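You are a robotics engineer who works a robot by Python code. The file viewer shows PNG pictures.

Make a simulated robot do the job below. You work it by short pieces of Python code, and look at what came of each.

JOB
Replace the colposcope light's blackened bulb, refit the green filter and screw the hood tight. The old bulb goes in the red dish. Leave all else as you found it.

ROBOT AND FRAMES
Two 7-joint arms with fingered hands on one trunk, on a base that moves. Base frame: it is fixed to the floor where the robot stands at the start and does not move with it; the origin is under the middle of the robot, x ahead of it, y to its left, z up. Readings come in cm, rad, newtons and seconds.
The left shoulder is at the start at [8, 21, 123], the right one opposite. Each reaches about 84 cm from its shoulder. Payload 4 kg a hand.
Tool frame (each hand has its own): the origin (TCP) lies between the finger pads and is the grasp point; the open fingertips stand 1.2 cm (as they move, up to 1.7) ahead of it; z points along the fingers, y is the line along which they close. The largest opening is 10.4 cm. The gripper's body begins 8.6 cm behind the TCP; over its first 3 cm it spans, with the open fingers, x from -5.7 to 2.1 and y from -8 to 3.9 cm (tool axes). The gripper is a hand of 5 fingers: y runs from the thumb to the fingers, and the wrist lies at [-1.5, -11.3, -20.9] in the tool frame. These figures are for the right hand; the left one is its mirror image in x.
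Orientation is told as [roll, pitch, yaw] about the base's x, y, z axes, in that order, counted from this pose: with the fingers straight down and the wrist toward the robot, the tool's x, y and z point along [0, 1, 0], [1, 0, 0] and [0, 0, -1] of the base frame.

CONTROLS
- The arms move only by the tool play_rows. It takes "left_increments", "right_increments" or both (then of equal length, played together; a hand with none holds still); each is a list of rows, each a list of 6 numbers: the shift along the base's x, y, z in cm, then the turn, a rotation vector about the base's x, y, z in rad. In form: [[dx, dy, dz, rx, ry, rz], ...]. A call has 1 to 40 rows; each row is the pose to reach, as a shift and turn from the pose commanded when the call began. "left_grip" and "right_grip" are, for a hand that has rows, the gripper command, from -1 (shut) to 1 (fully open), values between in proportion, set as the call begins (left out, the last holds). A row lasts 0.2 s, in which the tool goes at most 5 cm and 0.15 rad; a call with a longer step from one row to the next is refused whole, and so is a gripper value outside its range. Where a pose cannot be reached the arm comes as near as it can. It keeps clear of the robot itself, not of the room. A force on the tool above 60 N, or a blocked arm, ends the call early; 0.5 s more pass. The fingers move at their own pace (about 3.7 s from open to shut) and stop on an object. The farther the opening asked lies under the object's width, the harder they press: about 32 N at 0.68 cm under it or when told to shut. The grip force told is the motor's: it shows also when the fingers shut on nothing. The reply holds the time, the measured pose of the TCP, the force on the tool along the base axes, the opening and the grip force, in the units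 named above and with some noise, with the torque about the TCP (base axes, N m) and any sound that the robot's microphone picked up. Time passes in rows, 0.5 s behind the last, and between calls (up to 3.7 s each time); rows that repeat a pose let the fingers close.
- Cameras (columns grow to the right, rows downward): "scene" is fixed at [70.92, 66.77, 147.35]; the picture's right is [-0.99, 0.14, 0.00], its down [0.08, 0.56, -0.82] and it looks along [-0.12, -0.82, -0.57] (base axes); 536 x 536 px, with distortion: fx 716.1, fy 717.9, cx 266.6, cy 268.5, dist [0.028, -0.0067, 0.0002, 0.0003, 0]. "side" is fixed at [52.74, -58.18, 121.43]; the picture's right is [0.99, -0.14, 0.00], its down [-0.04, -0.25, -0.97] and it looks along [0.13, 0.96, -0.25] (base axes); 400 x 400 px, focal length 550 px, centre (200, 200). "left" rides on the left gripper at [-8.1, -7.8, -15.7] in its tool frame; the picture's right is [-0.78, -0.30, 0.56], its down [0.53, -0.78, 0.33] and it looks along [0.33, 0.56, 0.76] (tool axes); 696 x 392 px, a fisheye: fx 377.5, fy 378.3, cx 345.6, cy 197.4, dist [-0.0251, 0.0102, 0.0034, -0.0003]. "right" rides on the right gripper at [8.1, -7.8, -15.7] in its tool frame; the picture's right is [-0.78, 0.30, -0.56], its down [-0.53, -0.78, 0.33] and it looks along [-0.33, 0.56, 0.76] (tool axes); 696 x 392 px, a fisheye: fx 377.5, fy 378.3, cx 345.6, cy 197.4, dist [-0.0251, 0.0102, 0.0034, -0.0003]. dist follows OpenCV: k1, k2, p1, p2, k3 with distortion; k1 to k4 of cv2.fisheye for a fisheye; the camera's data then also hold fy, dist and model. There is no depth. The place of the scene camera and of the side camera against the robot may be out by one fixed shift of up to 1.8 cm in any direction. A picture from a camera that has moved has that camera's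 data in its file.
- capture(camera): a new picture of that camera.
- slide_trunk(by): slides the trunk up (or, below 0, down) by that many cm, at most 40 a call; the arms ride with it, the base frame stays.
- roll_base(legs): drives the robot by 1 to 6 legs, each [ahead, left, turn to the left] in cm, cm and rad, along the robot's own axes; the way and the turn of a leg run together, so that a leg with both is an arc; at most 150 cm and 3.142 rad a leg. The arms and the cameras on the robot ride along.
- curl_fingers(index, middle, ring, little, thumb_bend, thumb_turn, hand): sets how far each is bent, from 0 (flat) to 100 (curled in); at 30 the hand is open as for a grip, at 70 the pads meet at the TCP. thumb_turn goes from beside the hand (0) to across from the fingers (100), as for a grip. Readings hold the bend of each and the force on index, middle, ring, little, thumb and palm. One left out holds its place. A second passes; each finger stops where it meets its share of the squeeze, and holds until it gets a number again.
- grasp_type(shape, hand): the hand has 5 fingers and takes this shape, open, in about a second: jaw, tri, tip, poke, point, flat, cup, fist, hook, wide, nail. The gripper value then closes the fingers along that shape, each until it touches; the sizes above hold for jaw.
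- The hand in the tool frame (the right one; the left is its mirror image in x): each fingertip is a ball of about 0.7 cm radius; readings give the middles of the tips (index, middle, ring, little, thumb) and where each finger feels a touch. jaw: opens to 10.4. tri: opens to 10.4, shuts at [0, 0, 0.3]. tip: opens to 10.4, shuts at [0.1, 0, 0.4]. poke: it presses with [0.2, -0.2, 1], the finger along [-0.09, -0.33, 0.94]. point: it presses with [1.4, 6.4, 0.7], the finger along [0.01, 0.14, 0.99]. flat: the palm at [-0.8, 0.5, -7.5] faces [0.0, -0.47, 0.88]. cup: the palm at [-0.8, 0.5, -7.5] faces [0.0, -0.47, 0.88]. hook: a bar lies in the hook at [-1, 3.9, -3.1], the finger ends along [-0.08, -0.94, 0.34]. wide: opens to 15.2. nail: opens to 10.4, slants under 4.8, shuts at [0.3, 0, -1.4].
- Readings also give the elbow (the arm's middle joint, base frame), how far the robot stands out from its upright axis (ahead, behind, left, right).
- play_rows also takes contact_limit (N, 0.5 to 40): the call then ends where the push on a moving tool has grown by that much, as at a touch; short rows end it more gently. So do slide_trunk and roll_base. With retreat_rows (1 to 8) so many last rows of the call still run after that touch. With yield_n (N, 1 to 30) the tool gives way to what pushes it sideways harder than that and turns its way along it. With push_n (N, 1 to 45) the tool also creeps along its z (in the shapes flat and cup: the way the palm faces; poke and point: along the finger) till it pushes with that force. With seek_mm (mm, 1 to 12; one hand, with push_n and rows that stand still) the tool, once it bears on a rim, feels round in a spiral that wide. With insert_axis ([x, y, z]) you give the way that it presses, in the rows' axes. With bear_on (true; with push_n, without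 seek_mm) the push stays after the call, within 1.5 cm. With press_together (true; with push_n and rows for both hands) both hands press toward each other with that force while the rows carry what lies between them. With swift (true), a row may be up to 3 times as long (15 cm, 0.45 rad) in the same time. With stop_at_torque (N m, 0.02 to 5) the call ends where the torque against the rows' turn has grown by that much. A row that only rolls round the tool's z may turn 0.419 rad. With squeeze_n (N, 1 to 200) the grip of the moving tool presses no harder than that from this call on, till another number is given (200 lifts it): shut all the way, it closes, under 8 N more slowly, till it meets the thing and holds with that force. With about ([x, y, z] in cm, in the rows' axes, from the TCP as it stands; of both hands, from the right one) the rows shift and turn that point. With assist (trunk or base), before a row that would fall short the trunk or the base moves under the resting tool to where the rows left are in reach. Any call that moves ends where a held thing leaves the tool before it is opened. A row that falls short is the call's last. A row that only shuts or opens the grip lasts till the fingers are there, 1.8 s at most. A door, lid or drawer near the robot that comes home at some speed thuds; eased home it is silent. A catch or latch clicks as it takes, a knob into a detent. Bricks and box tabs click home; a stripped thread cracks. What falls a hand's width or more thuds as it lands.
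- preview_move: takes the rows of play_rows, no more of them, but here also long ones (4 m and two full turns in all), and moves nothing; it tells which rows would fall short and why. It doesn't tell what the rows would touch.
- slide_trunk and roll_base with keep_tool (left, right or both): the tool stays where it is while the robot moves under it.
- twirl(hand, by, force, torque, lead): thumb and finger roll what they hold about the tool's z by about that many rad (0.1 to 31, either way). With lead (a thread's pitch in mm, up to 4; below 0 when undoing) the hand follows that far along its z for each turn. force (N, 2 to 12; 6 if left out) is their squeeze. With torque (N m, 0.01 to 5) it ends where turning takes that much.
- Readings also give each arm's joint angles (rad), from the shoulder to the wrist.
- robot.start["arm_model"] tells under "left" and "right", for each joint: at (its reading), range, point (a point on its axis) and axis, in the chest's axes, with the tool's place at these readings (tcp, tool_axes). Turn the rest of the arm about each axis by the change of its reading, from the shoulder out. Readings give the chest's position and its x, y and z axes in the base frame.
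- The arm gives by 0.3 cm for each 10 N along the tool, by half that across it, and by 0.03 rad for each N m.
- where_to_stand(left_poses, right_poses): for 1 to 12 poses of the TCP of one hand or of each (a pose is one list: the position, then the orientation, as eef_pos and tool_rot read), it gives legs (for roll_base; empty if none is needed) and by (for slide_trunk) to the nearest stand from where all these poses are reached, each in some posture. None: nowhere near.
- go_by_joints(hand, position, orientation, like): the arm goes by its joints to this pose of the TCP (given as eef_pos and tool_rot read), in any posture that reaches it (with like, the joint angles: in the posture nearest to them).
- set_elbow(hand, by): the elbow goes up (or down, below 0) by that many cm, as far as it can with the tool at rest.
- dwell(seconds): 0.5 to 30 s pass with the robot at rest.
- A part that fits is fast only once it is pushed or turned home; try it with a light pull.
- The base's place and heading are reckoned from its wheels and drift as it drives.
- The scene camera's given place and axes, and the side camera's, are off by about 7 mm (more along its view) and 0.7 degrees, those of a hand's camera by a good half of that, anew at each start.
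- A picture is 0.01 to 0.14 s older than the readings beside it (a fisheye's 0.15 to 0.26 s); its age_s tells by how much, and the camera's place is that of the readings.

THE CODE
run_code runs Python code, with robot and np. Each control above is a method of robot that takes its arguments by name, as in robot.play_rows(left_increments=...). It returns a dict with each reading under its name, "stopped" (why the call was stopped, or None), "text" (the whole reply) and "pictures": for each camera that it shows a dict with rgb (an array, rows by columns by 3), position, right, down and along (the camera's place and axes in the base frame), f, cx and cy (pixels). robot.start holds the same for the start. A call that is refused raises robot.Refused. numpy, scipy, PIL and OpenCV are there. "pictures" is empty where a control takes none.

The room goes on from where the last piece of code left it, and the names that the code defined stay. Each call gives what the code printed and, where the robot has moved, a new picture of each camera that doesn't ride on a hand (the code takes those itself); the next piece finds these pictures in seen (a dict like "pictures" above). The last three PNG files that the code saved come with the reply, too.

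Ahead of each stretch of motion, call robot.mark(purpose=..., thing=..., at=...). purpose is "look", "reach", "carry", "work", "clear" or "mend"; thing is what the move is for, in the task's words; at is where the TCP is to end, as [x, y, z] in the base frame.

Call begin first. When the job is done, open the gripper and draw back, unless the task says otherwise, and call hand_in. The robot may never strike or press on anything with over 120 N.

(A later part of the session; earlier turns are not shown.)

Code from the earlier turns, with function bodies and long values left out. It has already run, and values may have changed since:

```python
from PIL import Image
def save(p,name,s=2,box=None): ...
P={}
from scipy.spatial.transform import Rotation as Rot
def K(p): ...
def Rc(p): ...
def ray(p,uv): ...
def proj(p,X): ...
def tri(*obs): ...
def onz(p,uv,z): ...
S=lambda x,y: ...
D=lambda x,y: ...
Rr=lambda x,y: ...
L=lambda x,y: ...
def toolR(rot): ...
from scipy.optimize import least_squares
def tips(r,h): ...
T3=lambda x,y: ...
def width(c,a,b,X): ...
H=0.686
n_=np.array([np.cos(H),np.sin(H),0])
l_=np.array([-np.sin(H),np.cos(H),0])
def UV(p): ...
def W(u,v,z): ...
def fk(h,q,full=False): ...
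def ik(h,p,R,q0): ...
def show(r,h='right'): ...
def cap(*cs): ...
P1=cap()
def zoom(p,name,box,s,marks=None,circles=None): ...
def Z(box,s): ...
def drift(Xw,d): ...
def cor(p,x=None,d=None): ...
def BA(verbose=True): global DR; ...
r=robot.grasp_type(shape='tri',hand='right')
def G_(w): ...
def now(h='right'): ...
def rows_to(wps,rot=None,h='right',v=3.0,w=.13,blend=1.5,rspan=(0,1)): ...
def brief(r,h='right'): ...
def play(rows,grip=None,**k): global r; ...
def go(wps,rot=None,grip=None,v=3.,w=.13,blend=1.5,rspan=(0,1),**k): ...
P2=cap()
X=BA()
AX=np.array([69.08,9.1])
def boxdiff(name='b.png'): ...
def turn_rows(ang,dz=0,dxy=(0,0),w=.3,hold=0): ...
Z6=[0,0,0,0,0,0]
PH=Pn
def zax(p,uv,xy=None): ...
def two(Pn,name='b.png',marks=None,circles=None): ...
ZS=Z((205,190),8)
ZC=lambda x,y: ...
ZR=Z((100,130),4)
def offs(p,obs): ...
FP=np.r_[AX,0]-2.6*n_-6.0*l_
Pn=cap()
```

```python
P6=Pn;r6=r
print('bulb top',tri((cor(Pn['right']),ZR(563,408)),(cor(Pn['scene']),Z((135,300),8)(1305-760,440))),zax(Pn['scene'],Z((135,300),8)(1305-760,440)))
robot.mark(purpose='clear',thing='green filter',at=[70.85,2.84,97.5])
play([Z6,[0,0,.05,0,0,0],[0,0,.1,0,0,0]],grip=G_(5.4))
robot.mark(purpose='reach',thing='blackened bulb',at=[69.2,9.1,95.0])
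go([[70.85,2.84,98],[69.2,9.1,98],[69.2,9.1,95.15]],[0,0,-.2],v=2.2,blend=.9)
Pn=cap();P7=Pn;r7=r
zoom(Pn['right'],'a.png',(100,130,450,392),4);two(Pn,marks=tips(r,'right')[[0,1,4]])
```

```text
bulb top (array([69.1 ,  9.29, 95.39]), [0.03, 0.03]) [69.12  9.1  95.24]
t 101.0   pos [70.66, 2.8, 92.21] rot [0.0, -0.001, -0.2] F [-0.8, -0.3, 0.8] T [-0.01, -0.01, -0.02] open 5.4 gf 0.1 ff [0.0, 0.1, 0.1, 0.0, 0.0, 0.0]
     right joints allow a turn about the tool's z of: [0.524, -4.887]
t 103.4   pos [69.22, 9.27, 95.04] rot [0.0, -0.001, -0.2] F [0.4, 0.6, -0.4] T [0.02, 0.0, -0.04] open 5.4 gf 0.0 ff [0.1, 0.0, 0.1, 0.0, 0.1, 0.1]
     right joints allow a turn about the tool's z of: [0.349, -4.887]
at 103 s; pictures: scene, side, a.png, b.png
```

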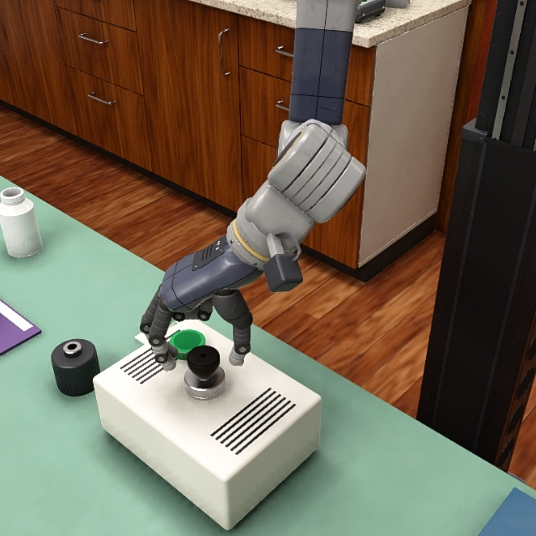

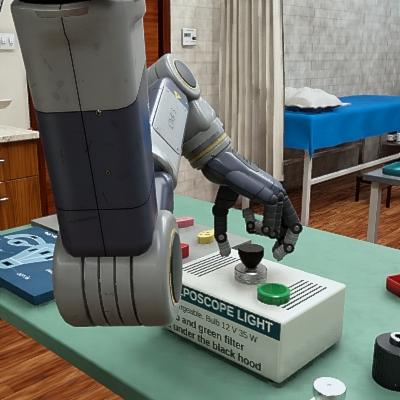

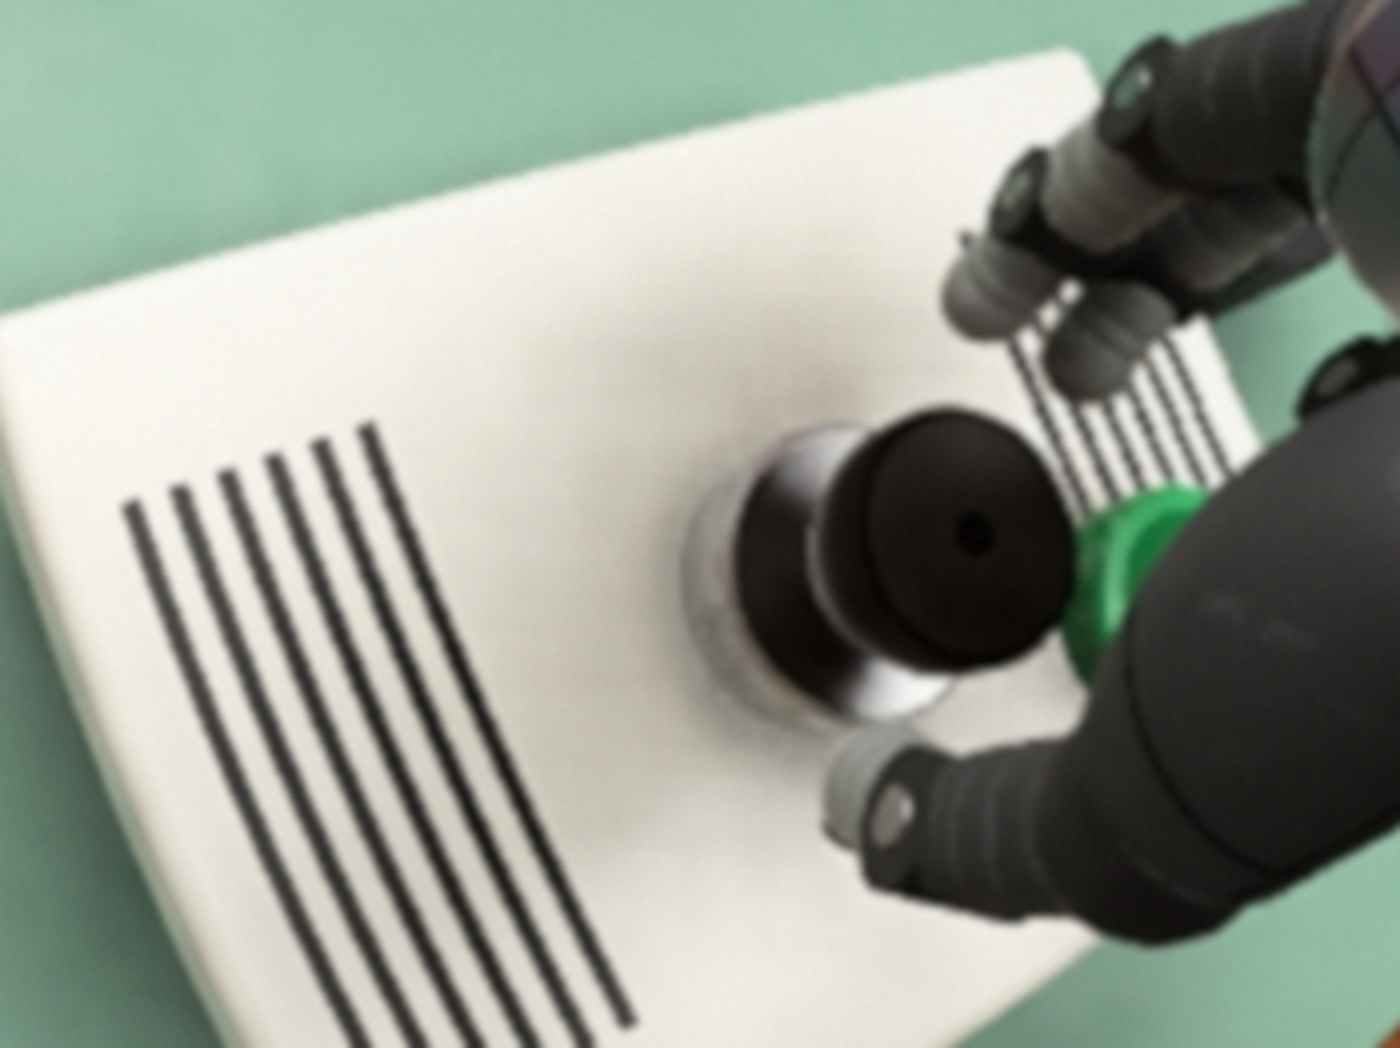

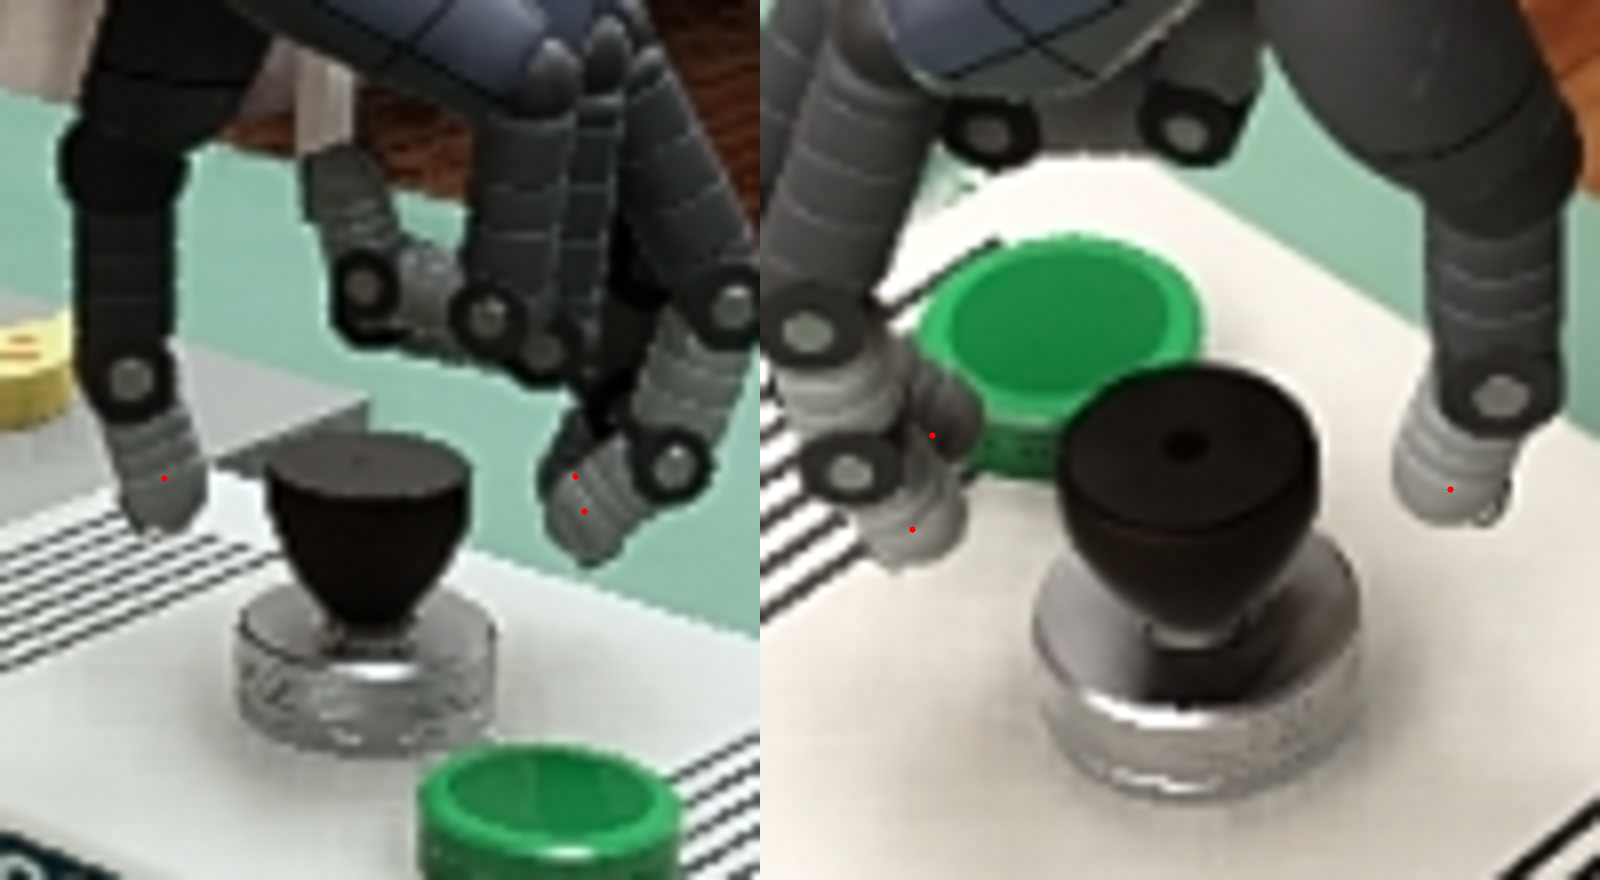

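```python
play([[-.05,-.12,0,0,0,0]],grip=-1,squeeze_n=14)
if r['right_grasp_force']<10: play([Z6],grip=-1,squeeze_n=14)
PB=cap();rB=r
robot.mark(purpose='work',thing='blackened bulb',at=[69.2,9.1,97.2])
play([[0,0,z,0,0,0] for z in [.15,.3,.5,.7,.9,1.2,1.5,1.9,2.3]],contact_limit=11)
Pn=cap();P8=Pn;r8=r
zoom(Pn['right'],'a.png',(100,130,450,392),4);two(Pn)
```

```text
t 104.1   pos [69.38, 8.97, 95.06] rot [0.0, -0.001, -0.2] F [-0.2, -0.2, 0.5] T [0.02, 0.02, 0.02] open 4.24 gf 0.0 ff [0.1, 0.1, 0.0, 0.0, 0.0, 0.0]
     right joints allow a turn about the tool's z of: [0.349, -4.887]
t 104.9   pos [69.4, 8.97, 95.06] rot [0.0, -0.001, -0.2] F [0.6, -0.8, 0.4] T [-0.02, -0.04, -0.06] open 2.94 gf 5.6 ff [0.1, 0.9, 0.0, 0.0, 0.4, 0.0]
     right_mean force: [-0.02, -0.16, 0.17]
     right_touch: [-, [-0.5, 1.32, 0.48], -, -, [0.06, -2.05, 0.31]]
     right joints allow a turn about the tool's z of: [0.349, -4.887]
t 107.1   pos [69.17, 8.95, 97.21] rot [0.0, -0.001, -0.2] F [0.8, 0.0, 0.1] T [-0.02, -0.01, 0.01] open 2.68 gf 9.9 ff [5.4, 3.4, 0.2, 0.0, 9.0, 0.1]
     right_touch: [[0.81, 1.49, 0.33], [-0.55, 1.12, 0.37], -, -, [-0.02, -1.92, 0.31]]
     right joints allow a turn about the tool's z of: [2.269, -4.887]
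at 107 s; pictures: scene, side, a.png, b.png
```

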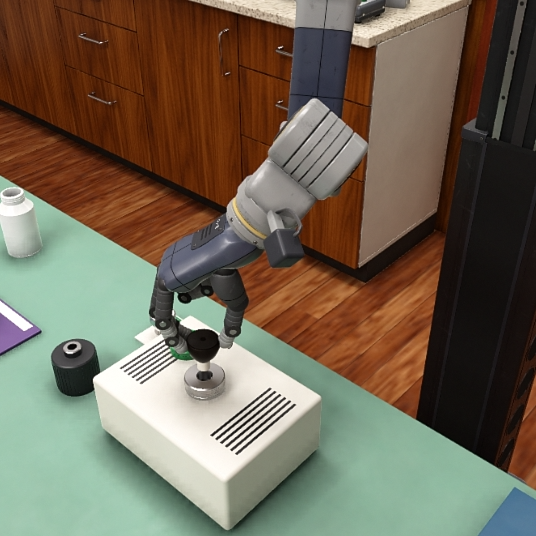

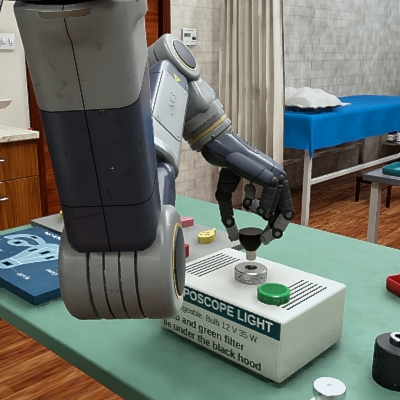

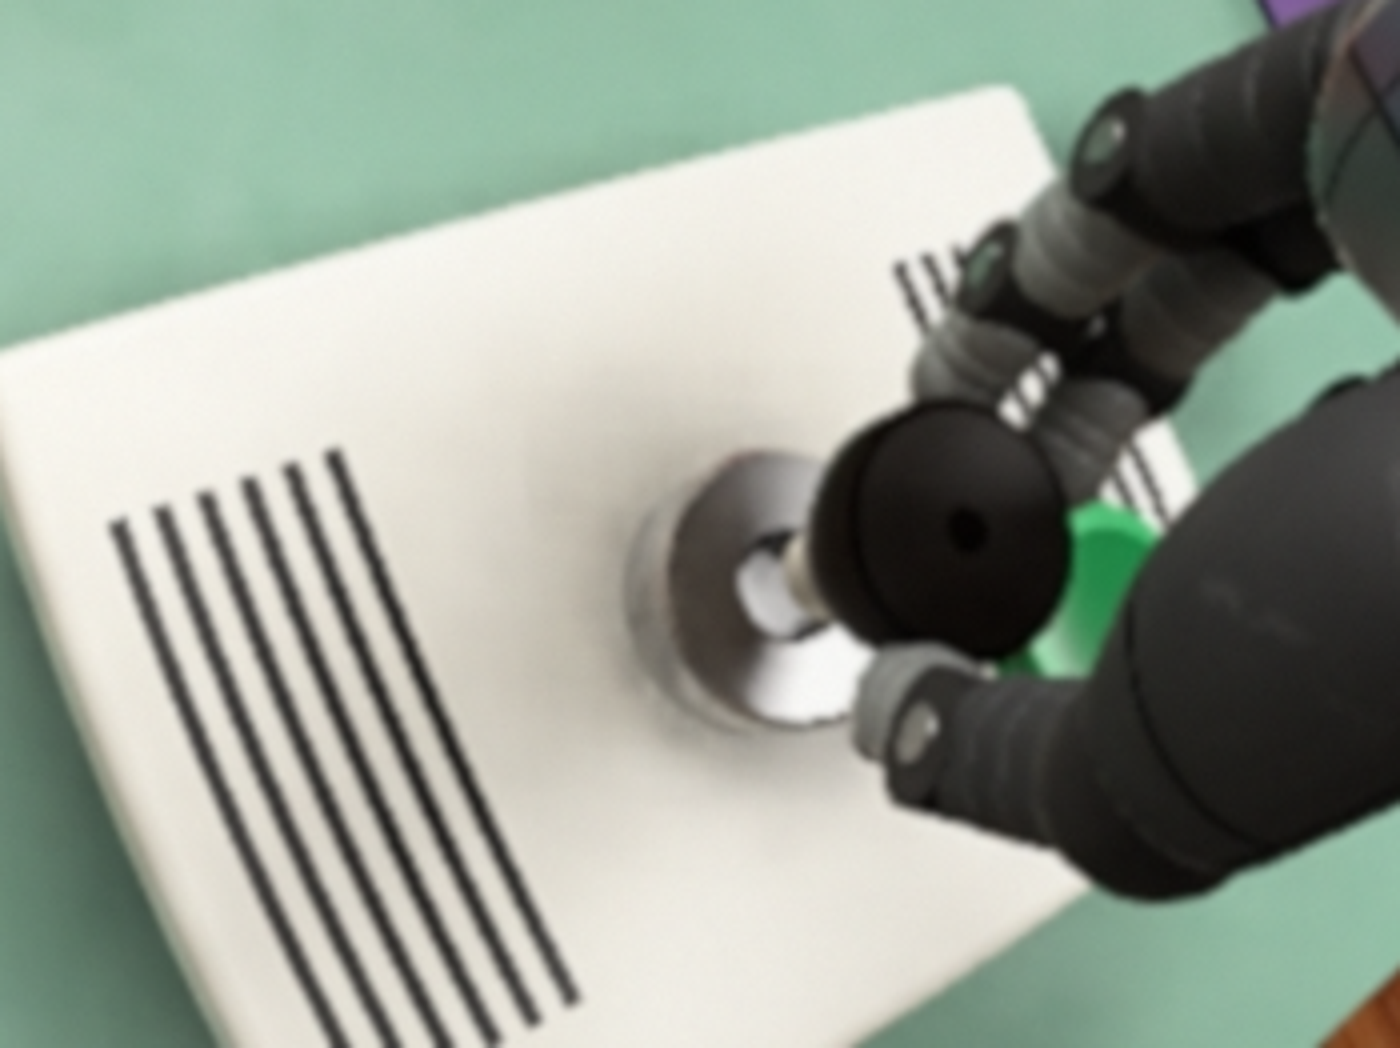

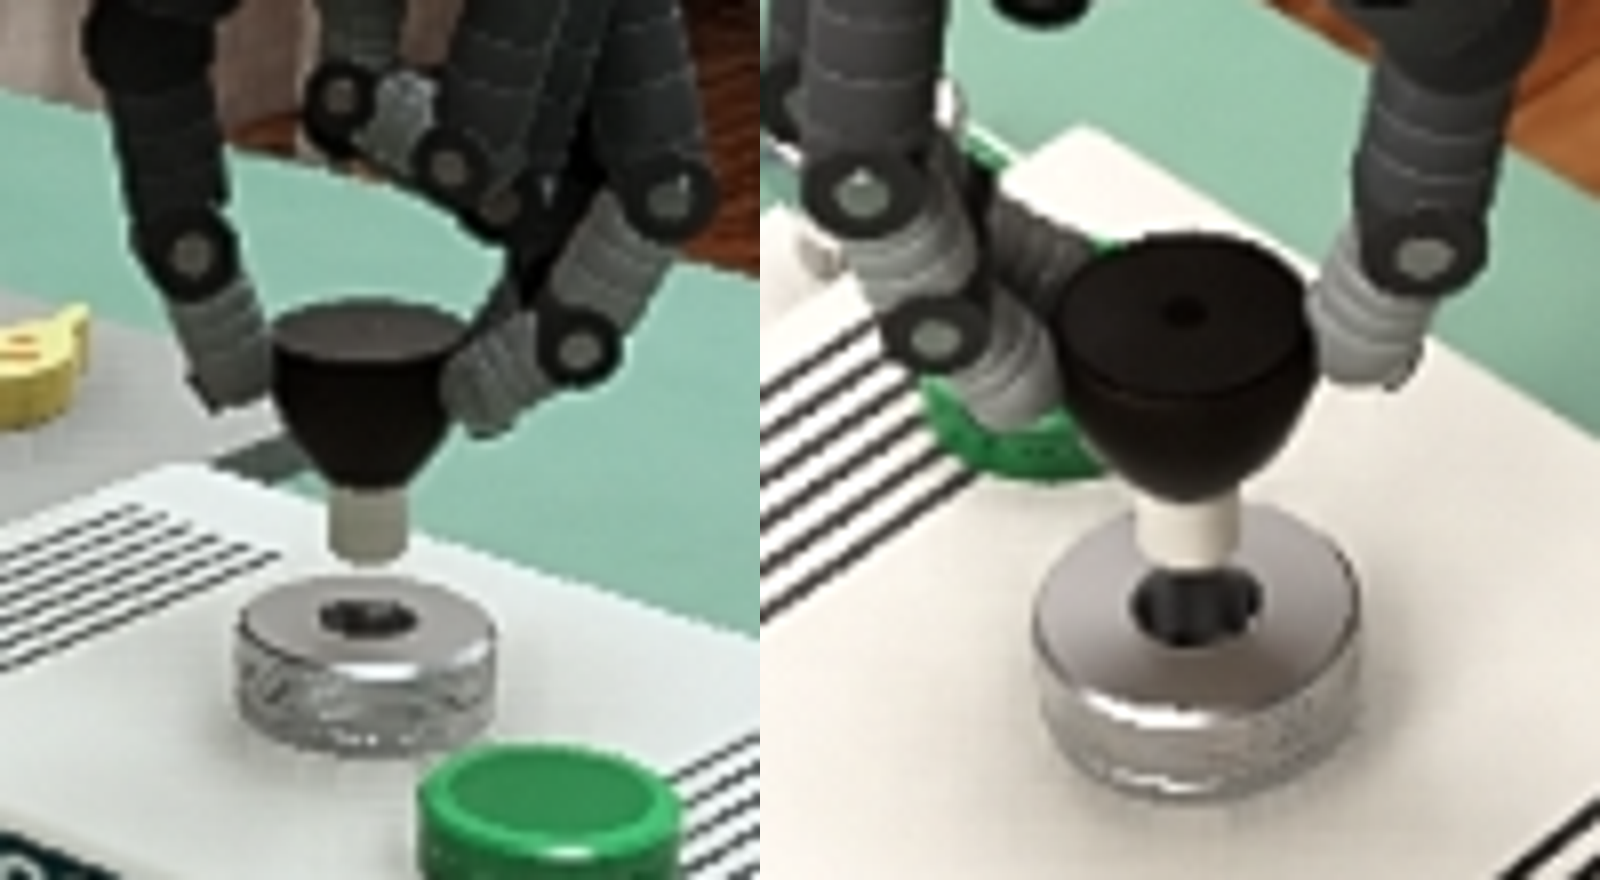

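```python
print(tri((cor(P1['right']),L(665,458)),(cor(PH['right']),L(822,137)),(cor(P2['right']),L(607,52))))
print(tri((cor(P1['right']),L(685,284)),(cor(PH['right']),L(860,8))))
print(tri((cor(P1['right']),L(587,349)),(cor(P2['right']),L(443,8)),(cor(P['left']),L(832,30))))
print([onz(cor(P1['right']),L(*u),84) for u in [(587,349),(685,284),(665,458),(675,371)]],onz(cor(PH['right']),L(942,142),84))
p0,e0=now()
for tg,pit in [([99.8,17.8,85.6],0),([99,17.5,85.6],0),([99.5,17.7,85.6],-.08)]:
    rv=(Rot.from_euler('xyz',[0,pit,H])*Rot.from_euler('xyz',e0).inv()).as_rotvec()
    print(robot.preview_move(right_increments=[list(np.r_[np.array([tg[0],tg[1],97])-p0,rv]),list(np.r_[np.array(tg)-p0,rv])])['text'])
```

```text
(array([97.59, 12.52, 84.24]), [0.35, 0.29, 0.39])
(array([105.55,  24.24,  84.18]), [0.04, 0.04])
(array([95.19, 21.32, 84.08]), [0.14, 0.28, 0.24])
[array([95.42, 21.35, 84.  ]), array([105.78,  24.29,  84.  ]), array([97.72, 12.89, 84.  ]), array([101.5 ,  18.22,  84.  ])] [108.36  15.14  84.  ]
right hand would fall short: row 2 (row 2: joint 4 at its end (1 is at the shoulder); short by 0.9 cm and 0.0 rad; the last pose is in reach with the trunk moved by -15.0 cm; with assist the robot looks for a place from which the rows are in reach)
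right fingertips at the last pose, as now bent (base frame): [[100.9, 19.8, 85.3], [101.8, 18.3, 85.3], [101.2, 15.6, 92.2], [101.9, 14.6, 92.7], [98.1, 16.3, 85.4]]
every row is in reach
right fingertips at the last pose, as now bent (base frame): [[100.1, 19.5, 85.3], [101.0, 18.0, 85.3], [100.4, 15.3, 92.2], [101.1, 14.3, 92.7], [97.3, 16.0, 85.4]]
every row is in reach
right fingertips at the last pose, as now bent (base frame): [[100.6, 19.8, 85.5], [101.6, 18.2, 85.5], [100.5, 15.2, 92.2], [101.1, 14.2, 92.7], [97.8, 16.3, 85.2]]
at 107 s; pictures: scene, side
```

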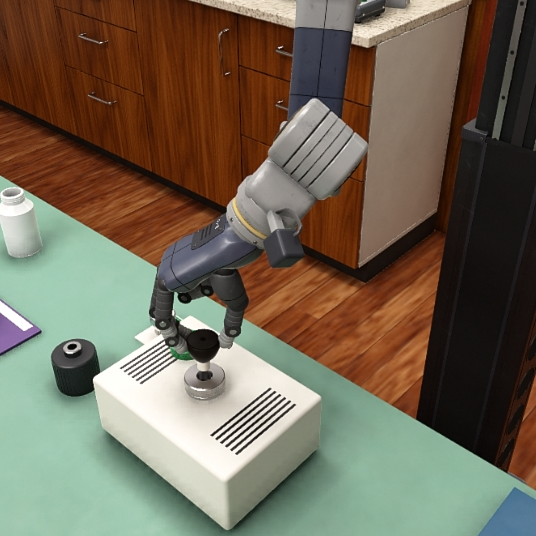

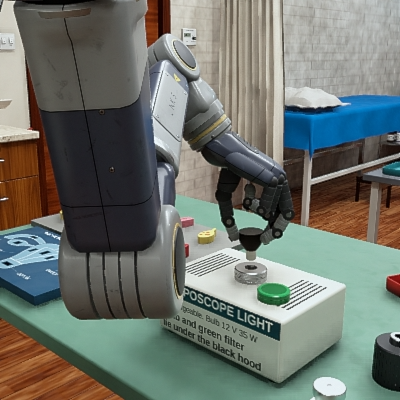

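```python
robot.mark(purpose='carry',thing='old bulb',at=[100,17.9,85.8])
rows=rows_to([[70.5,9.4,99],[99.8,17.85,96],[99.9,17.9,87.0]],[0,-.11,H],v=3.4,blend=2,rspan=(.05,.8))
print(robot.preview_move(right_increments=rows+[list(np.array(rows[-1])-[0,0,1.6,0,0,0])])['text'])
play(rows)
play([[0,0,-z,0,0,0] for z in np.arange(.2,2.1,.2)],contact_limit=2)
Pn=cap()
zoom(Pn['right'],'a.png',(0,0,696,392),2);
```

```text
every row is in reach
right fingertips at the last pose, as now bent (base frame): [[101.1, 20.0, 85.3], [102.0, 18.4, 85.3], [100.7, 15.3, 91.9], [101.4, 14.2, 92.4], [98.2, 16.5, 85.0]]
t 110.7   pos [100.19, 17.98, 87.09] rot [0.003, -0.109, 0.688] F [-0.1, 0.5, -0.4] T [0.02, 0.01, -0.03] open 2.56 gf 13.7 ff [7.7, 4.7, 0.1, 0.0, 12.6, 0.0]
     right_touch: [[0.88, 1.47, 0.42], [-0.67, 1.22, 0.41], -, -, [0.0, -1.86, 0.29]]
     right joints allow a turn about the tool's z of: [0.524, 0.0]
t 112.5 STOP stopped in row 7 (right hand): the force on the tool changed by as much as was asked; the commanded pose now lies on the row's line, as far along as the tool got pos [100.15, 17.96, 86.31] rot [0.003, -0.109, 0.688] F [-0.6, 0.7, 1.6] T [-0.01, -0.01, -0.04] open 2.53 gf 14.3 ff [7.9, 4.7, 0.0, 0.1, 12.7, 0.0]
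     right_touch: [[0.8, 1.47, 0.46], [-0.61, 1.18, 0.36], -, -, [-0.02, -1.84, 0.29]]
     right joints allow a turn about the tool's z of: [0.0, 0.0]
     stopped in row 7 (right hand): the force on the tool changed by as much as was asked; the commanded pose now lies on the row's line, as far along as the tool got
at 113 s; pictures: scene, side, a.png
```

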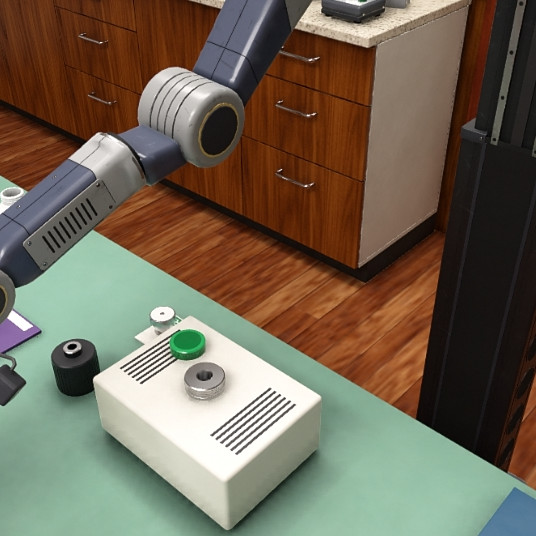

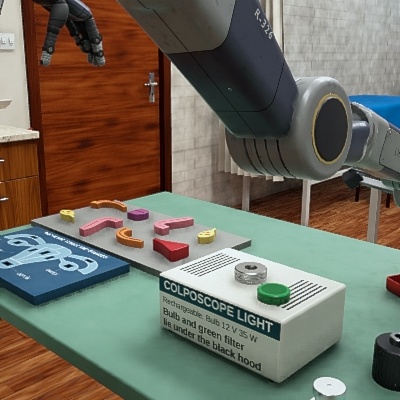

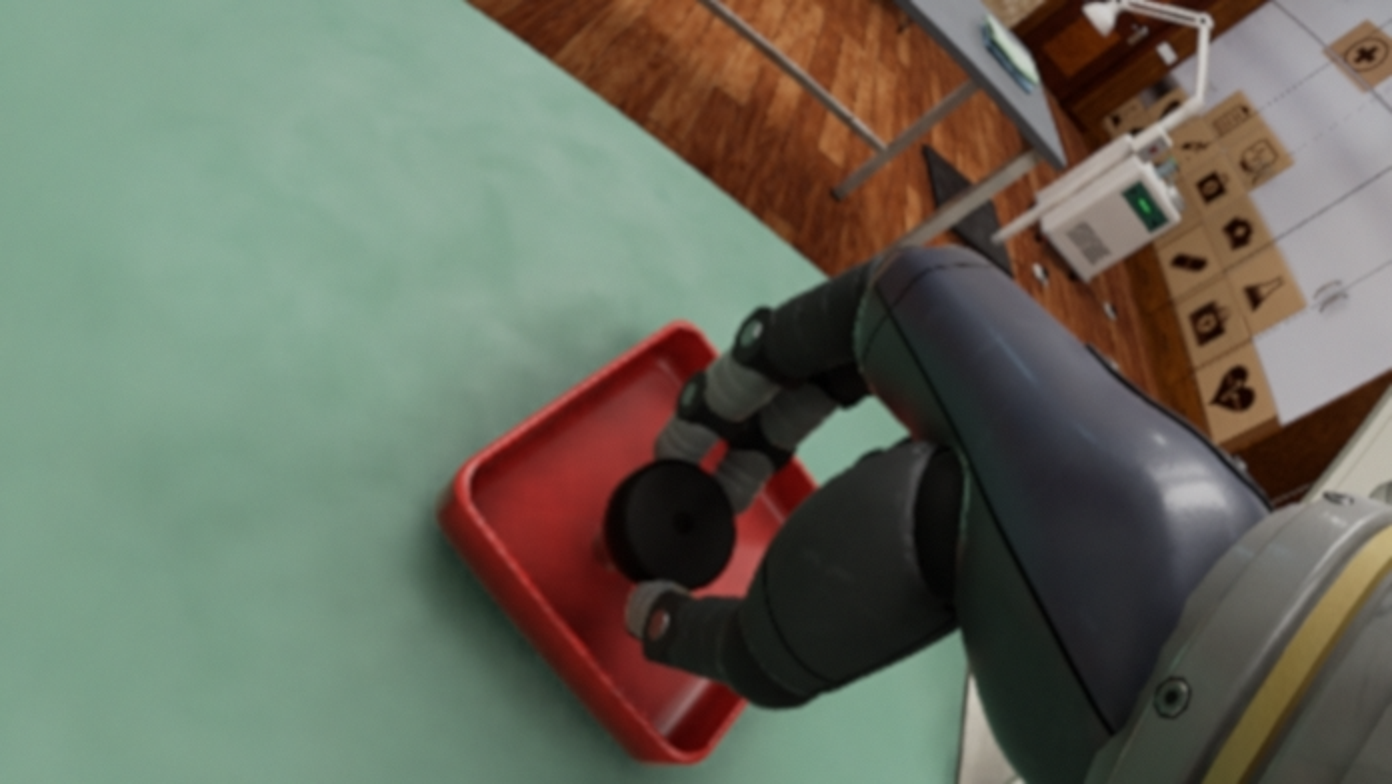

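```python
PE=Pn
robot.mark(purpose='clear',thing='old bulb',at=[99.5,17.6,96])
play([Z6]*2,grip=G_(5.4))
Pd=cap('right');zoom(Pd['right'],'c.png',(0,0,696,392),1.5)
SP=X['spare']
robot.mark(purpose='reach',thing='spare bulb',at=[SP[0],SP[1],86.1])
rows=rows_to([[99.2,17.3,96.5],[SP[0]+.1,SP[1],96.5],[SP[0]+.1,SP[1],89]],[0,0,-.2],v=3.6,blend=2,rspan=(.15,.92))
pv=robot.preview_move(right_increments=rows+[list(np.array(rows[-1])-[0,0,3.2,0,0,0])])['text'];print(pv)
if pv.startswith('every'): play(rows)
Pn=cap();P9=Pn;r9=r
zoom(Pn['right'],'a.png',(100,130,450,392),4,[SP])
Image.fromarray(np.hstack([zoom(Pn['side'],None,(280,290,375,400),8,tips(r,'right')[[0,1,4]]),zoom(Pn['scene'],None,(110,250,215,360),8,tips(r,'right')[[0,1,4]])])).save('b.png')
```

```text
t 114.8   pos [100.0, 17.95, 86.27] rot [0.003, -0.11, 0.685] F [-0.4, 0.9, 0.4] T [0.01, 0.01, -0.01] open 5.39 gf 0.0 ff [0.0, 0.0, 0.0, 0.0, 0.1, 0.0]
     right_mean force: [-0.05, 0.19, 0.09]
     right joints allow a turn about the tool's z of: [0.0, 0.0]
every row is in reach
right fingertips at the last pose, as now bent (base frame): [[77.0, -9.7, 85.4], [76.7, -11.4, 85.4], [72.4, -12.2, 91.3], [72.1, -13.2, 92.0], [70.1, -9.2, 85.5]]
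t 119.6   pos [73.6, -9.7, 89.12] rot [-0.002, 0.003, -0.194] F [0.6, 0.5, -0.3] T [0.02, 0.0, -0.03] open 5.4 gf 0.0 ff [0.1, 0.0, 0.0, 0.1, 0.1, 0.0]
     right joints allow a turn about the tool's z of: [0.873, -2.269]
at 120 s; pictures: scene, side, c.png, a.png, b.png
```

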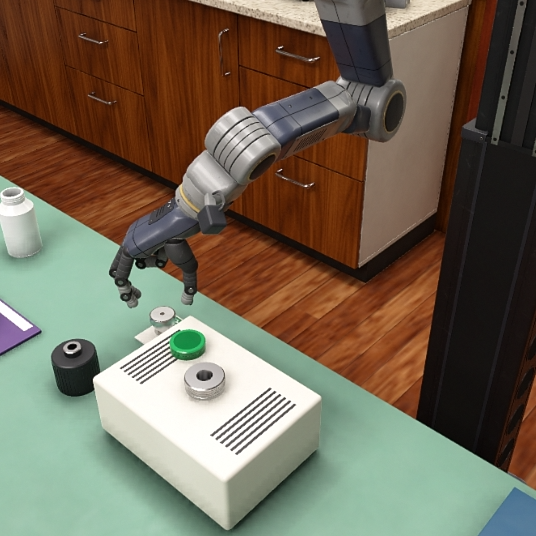

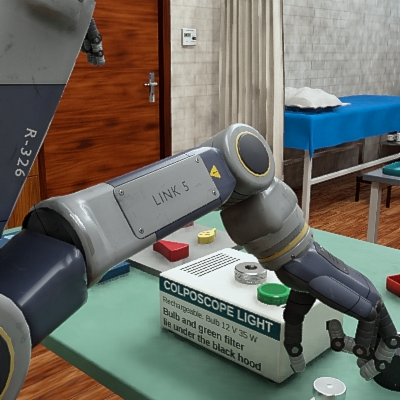

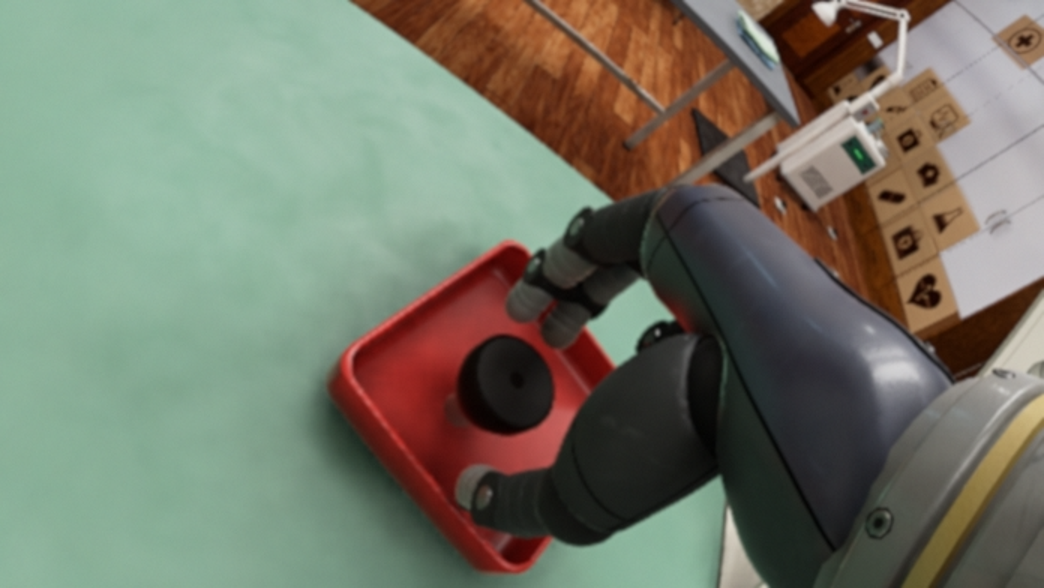

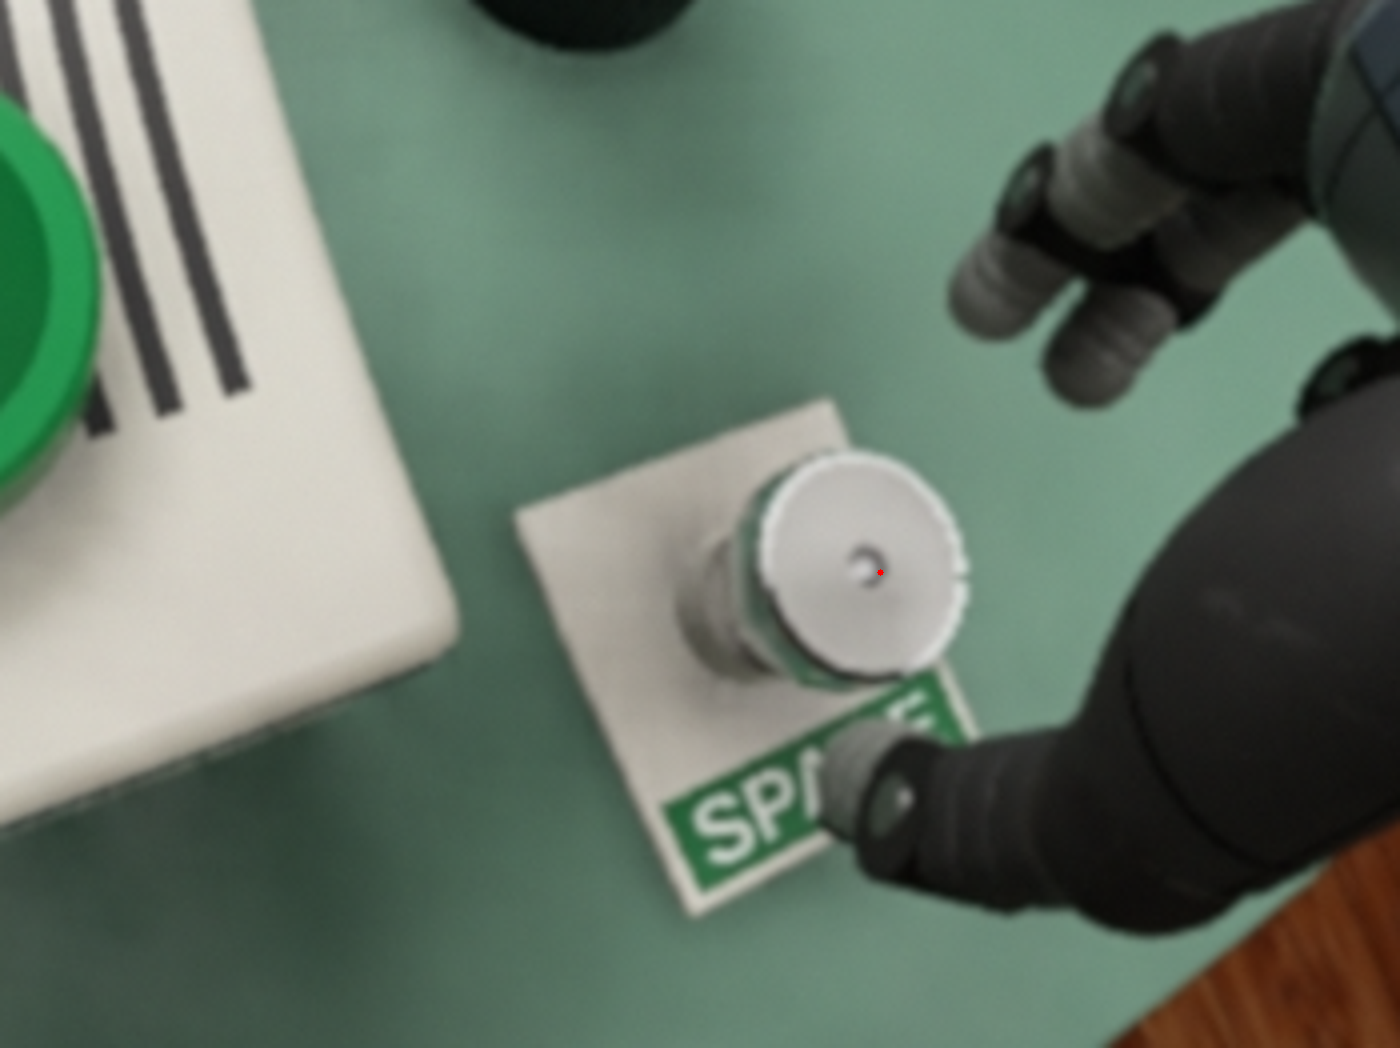

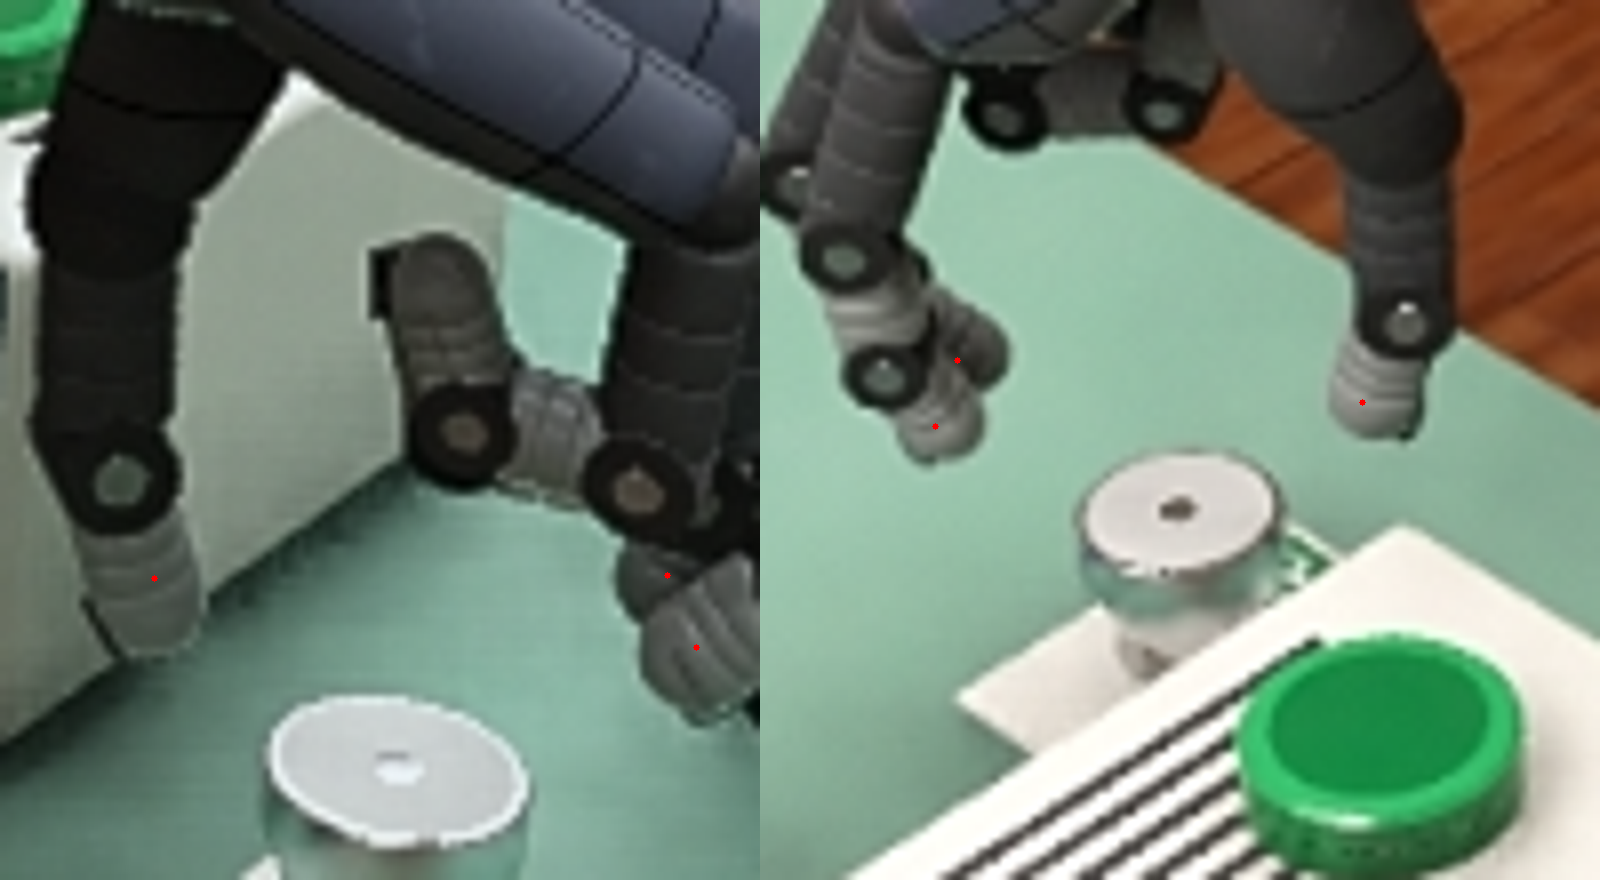

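```python
def intool(p,rr,uv,dz):
    e=np.array(rr['right_eef_pos']);return onz(cor(p),uv,e[2]+dz)-e
ref=intool(P8['right'],r8,ZR(965,529),.2);nw=intool(P9['right'],r9,ZR(866,567),SP[2]-89.12)
print(ref,nw)
d=nw-ref
go([np.array(r['right_eef_pos'])+[d[0]-.12,d[1]+.08,d[2]]],[0,0,-.2],grip=G_(4.9),v=1.2)
play([Z6]*3,grip=-1,squeeze_n=14)
Pn=cap();P10=Pn;r10=r
zoom(Pn['right'],'a.png',(100,130,450,392),4,[SP])
Image.fromarray(np.hstack([zoom(Pn['side'],None,(280,290,375,400),8),zoom(Pn['scene'],None,(110,250,215,360),8)])).save('b.png')
```

```text
[-0.19  0.4   0.2 ] [-0.23  0.07 -2.79]
t 120.8   pos [73.35, -10.17, 86.15] rot [-0.001, 0.004, -0.205] F [-1.3, 0.0, 0.1] T [-0.01, 0.03, 0.0] open 4.83 gf 0.0 ff [0.0, 0.0, 0.0, 0.1, 0.0, 0.0]
     right joints allow a turn about the tool's z of: [1.047, -2.443]
t 122.9   pos [73.35, -10.15, 86.18] rot [-0.001, 0.002, -0.203] F [0.2, 0.1, 0.1] T [0.02, -0.01, -0.02] open 2.52 gf 11.0 ff [5.6, 3.9, 0.0, 0.0, 9.6, 0.0]
     right_mean force: [0.11, -0.15, 0.36]
     right_touch: [[0.77, 1.65, 0.42], [-0.56, 1.31, 0.34], -, -, [0.12, -1.83, 0.33]]
     right joints allow a turn about the tool's z of: [1.047, -2.443]
at 123 s; pictures: scene, side, a.png, b.png
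```

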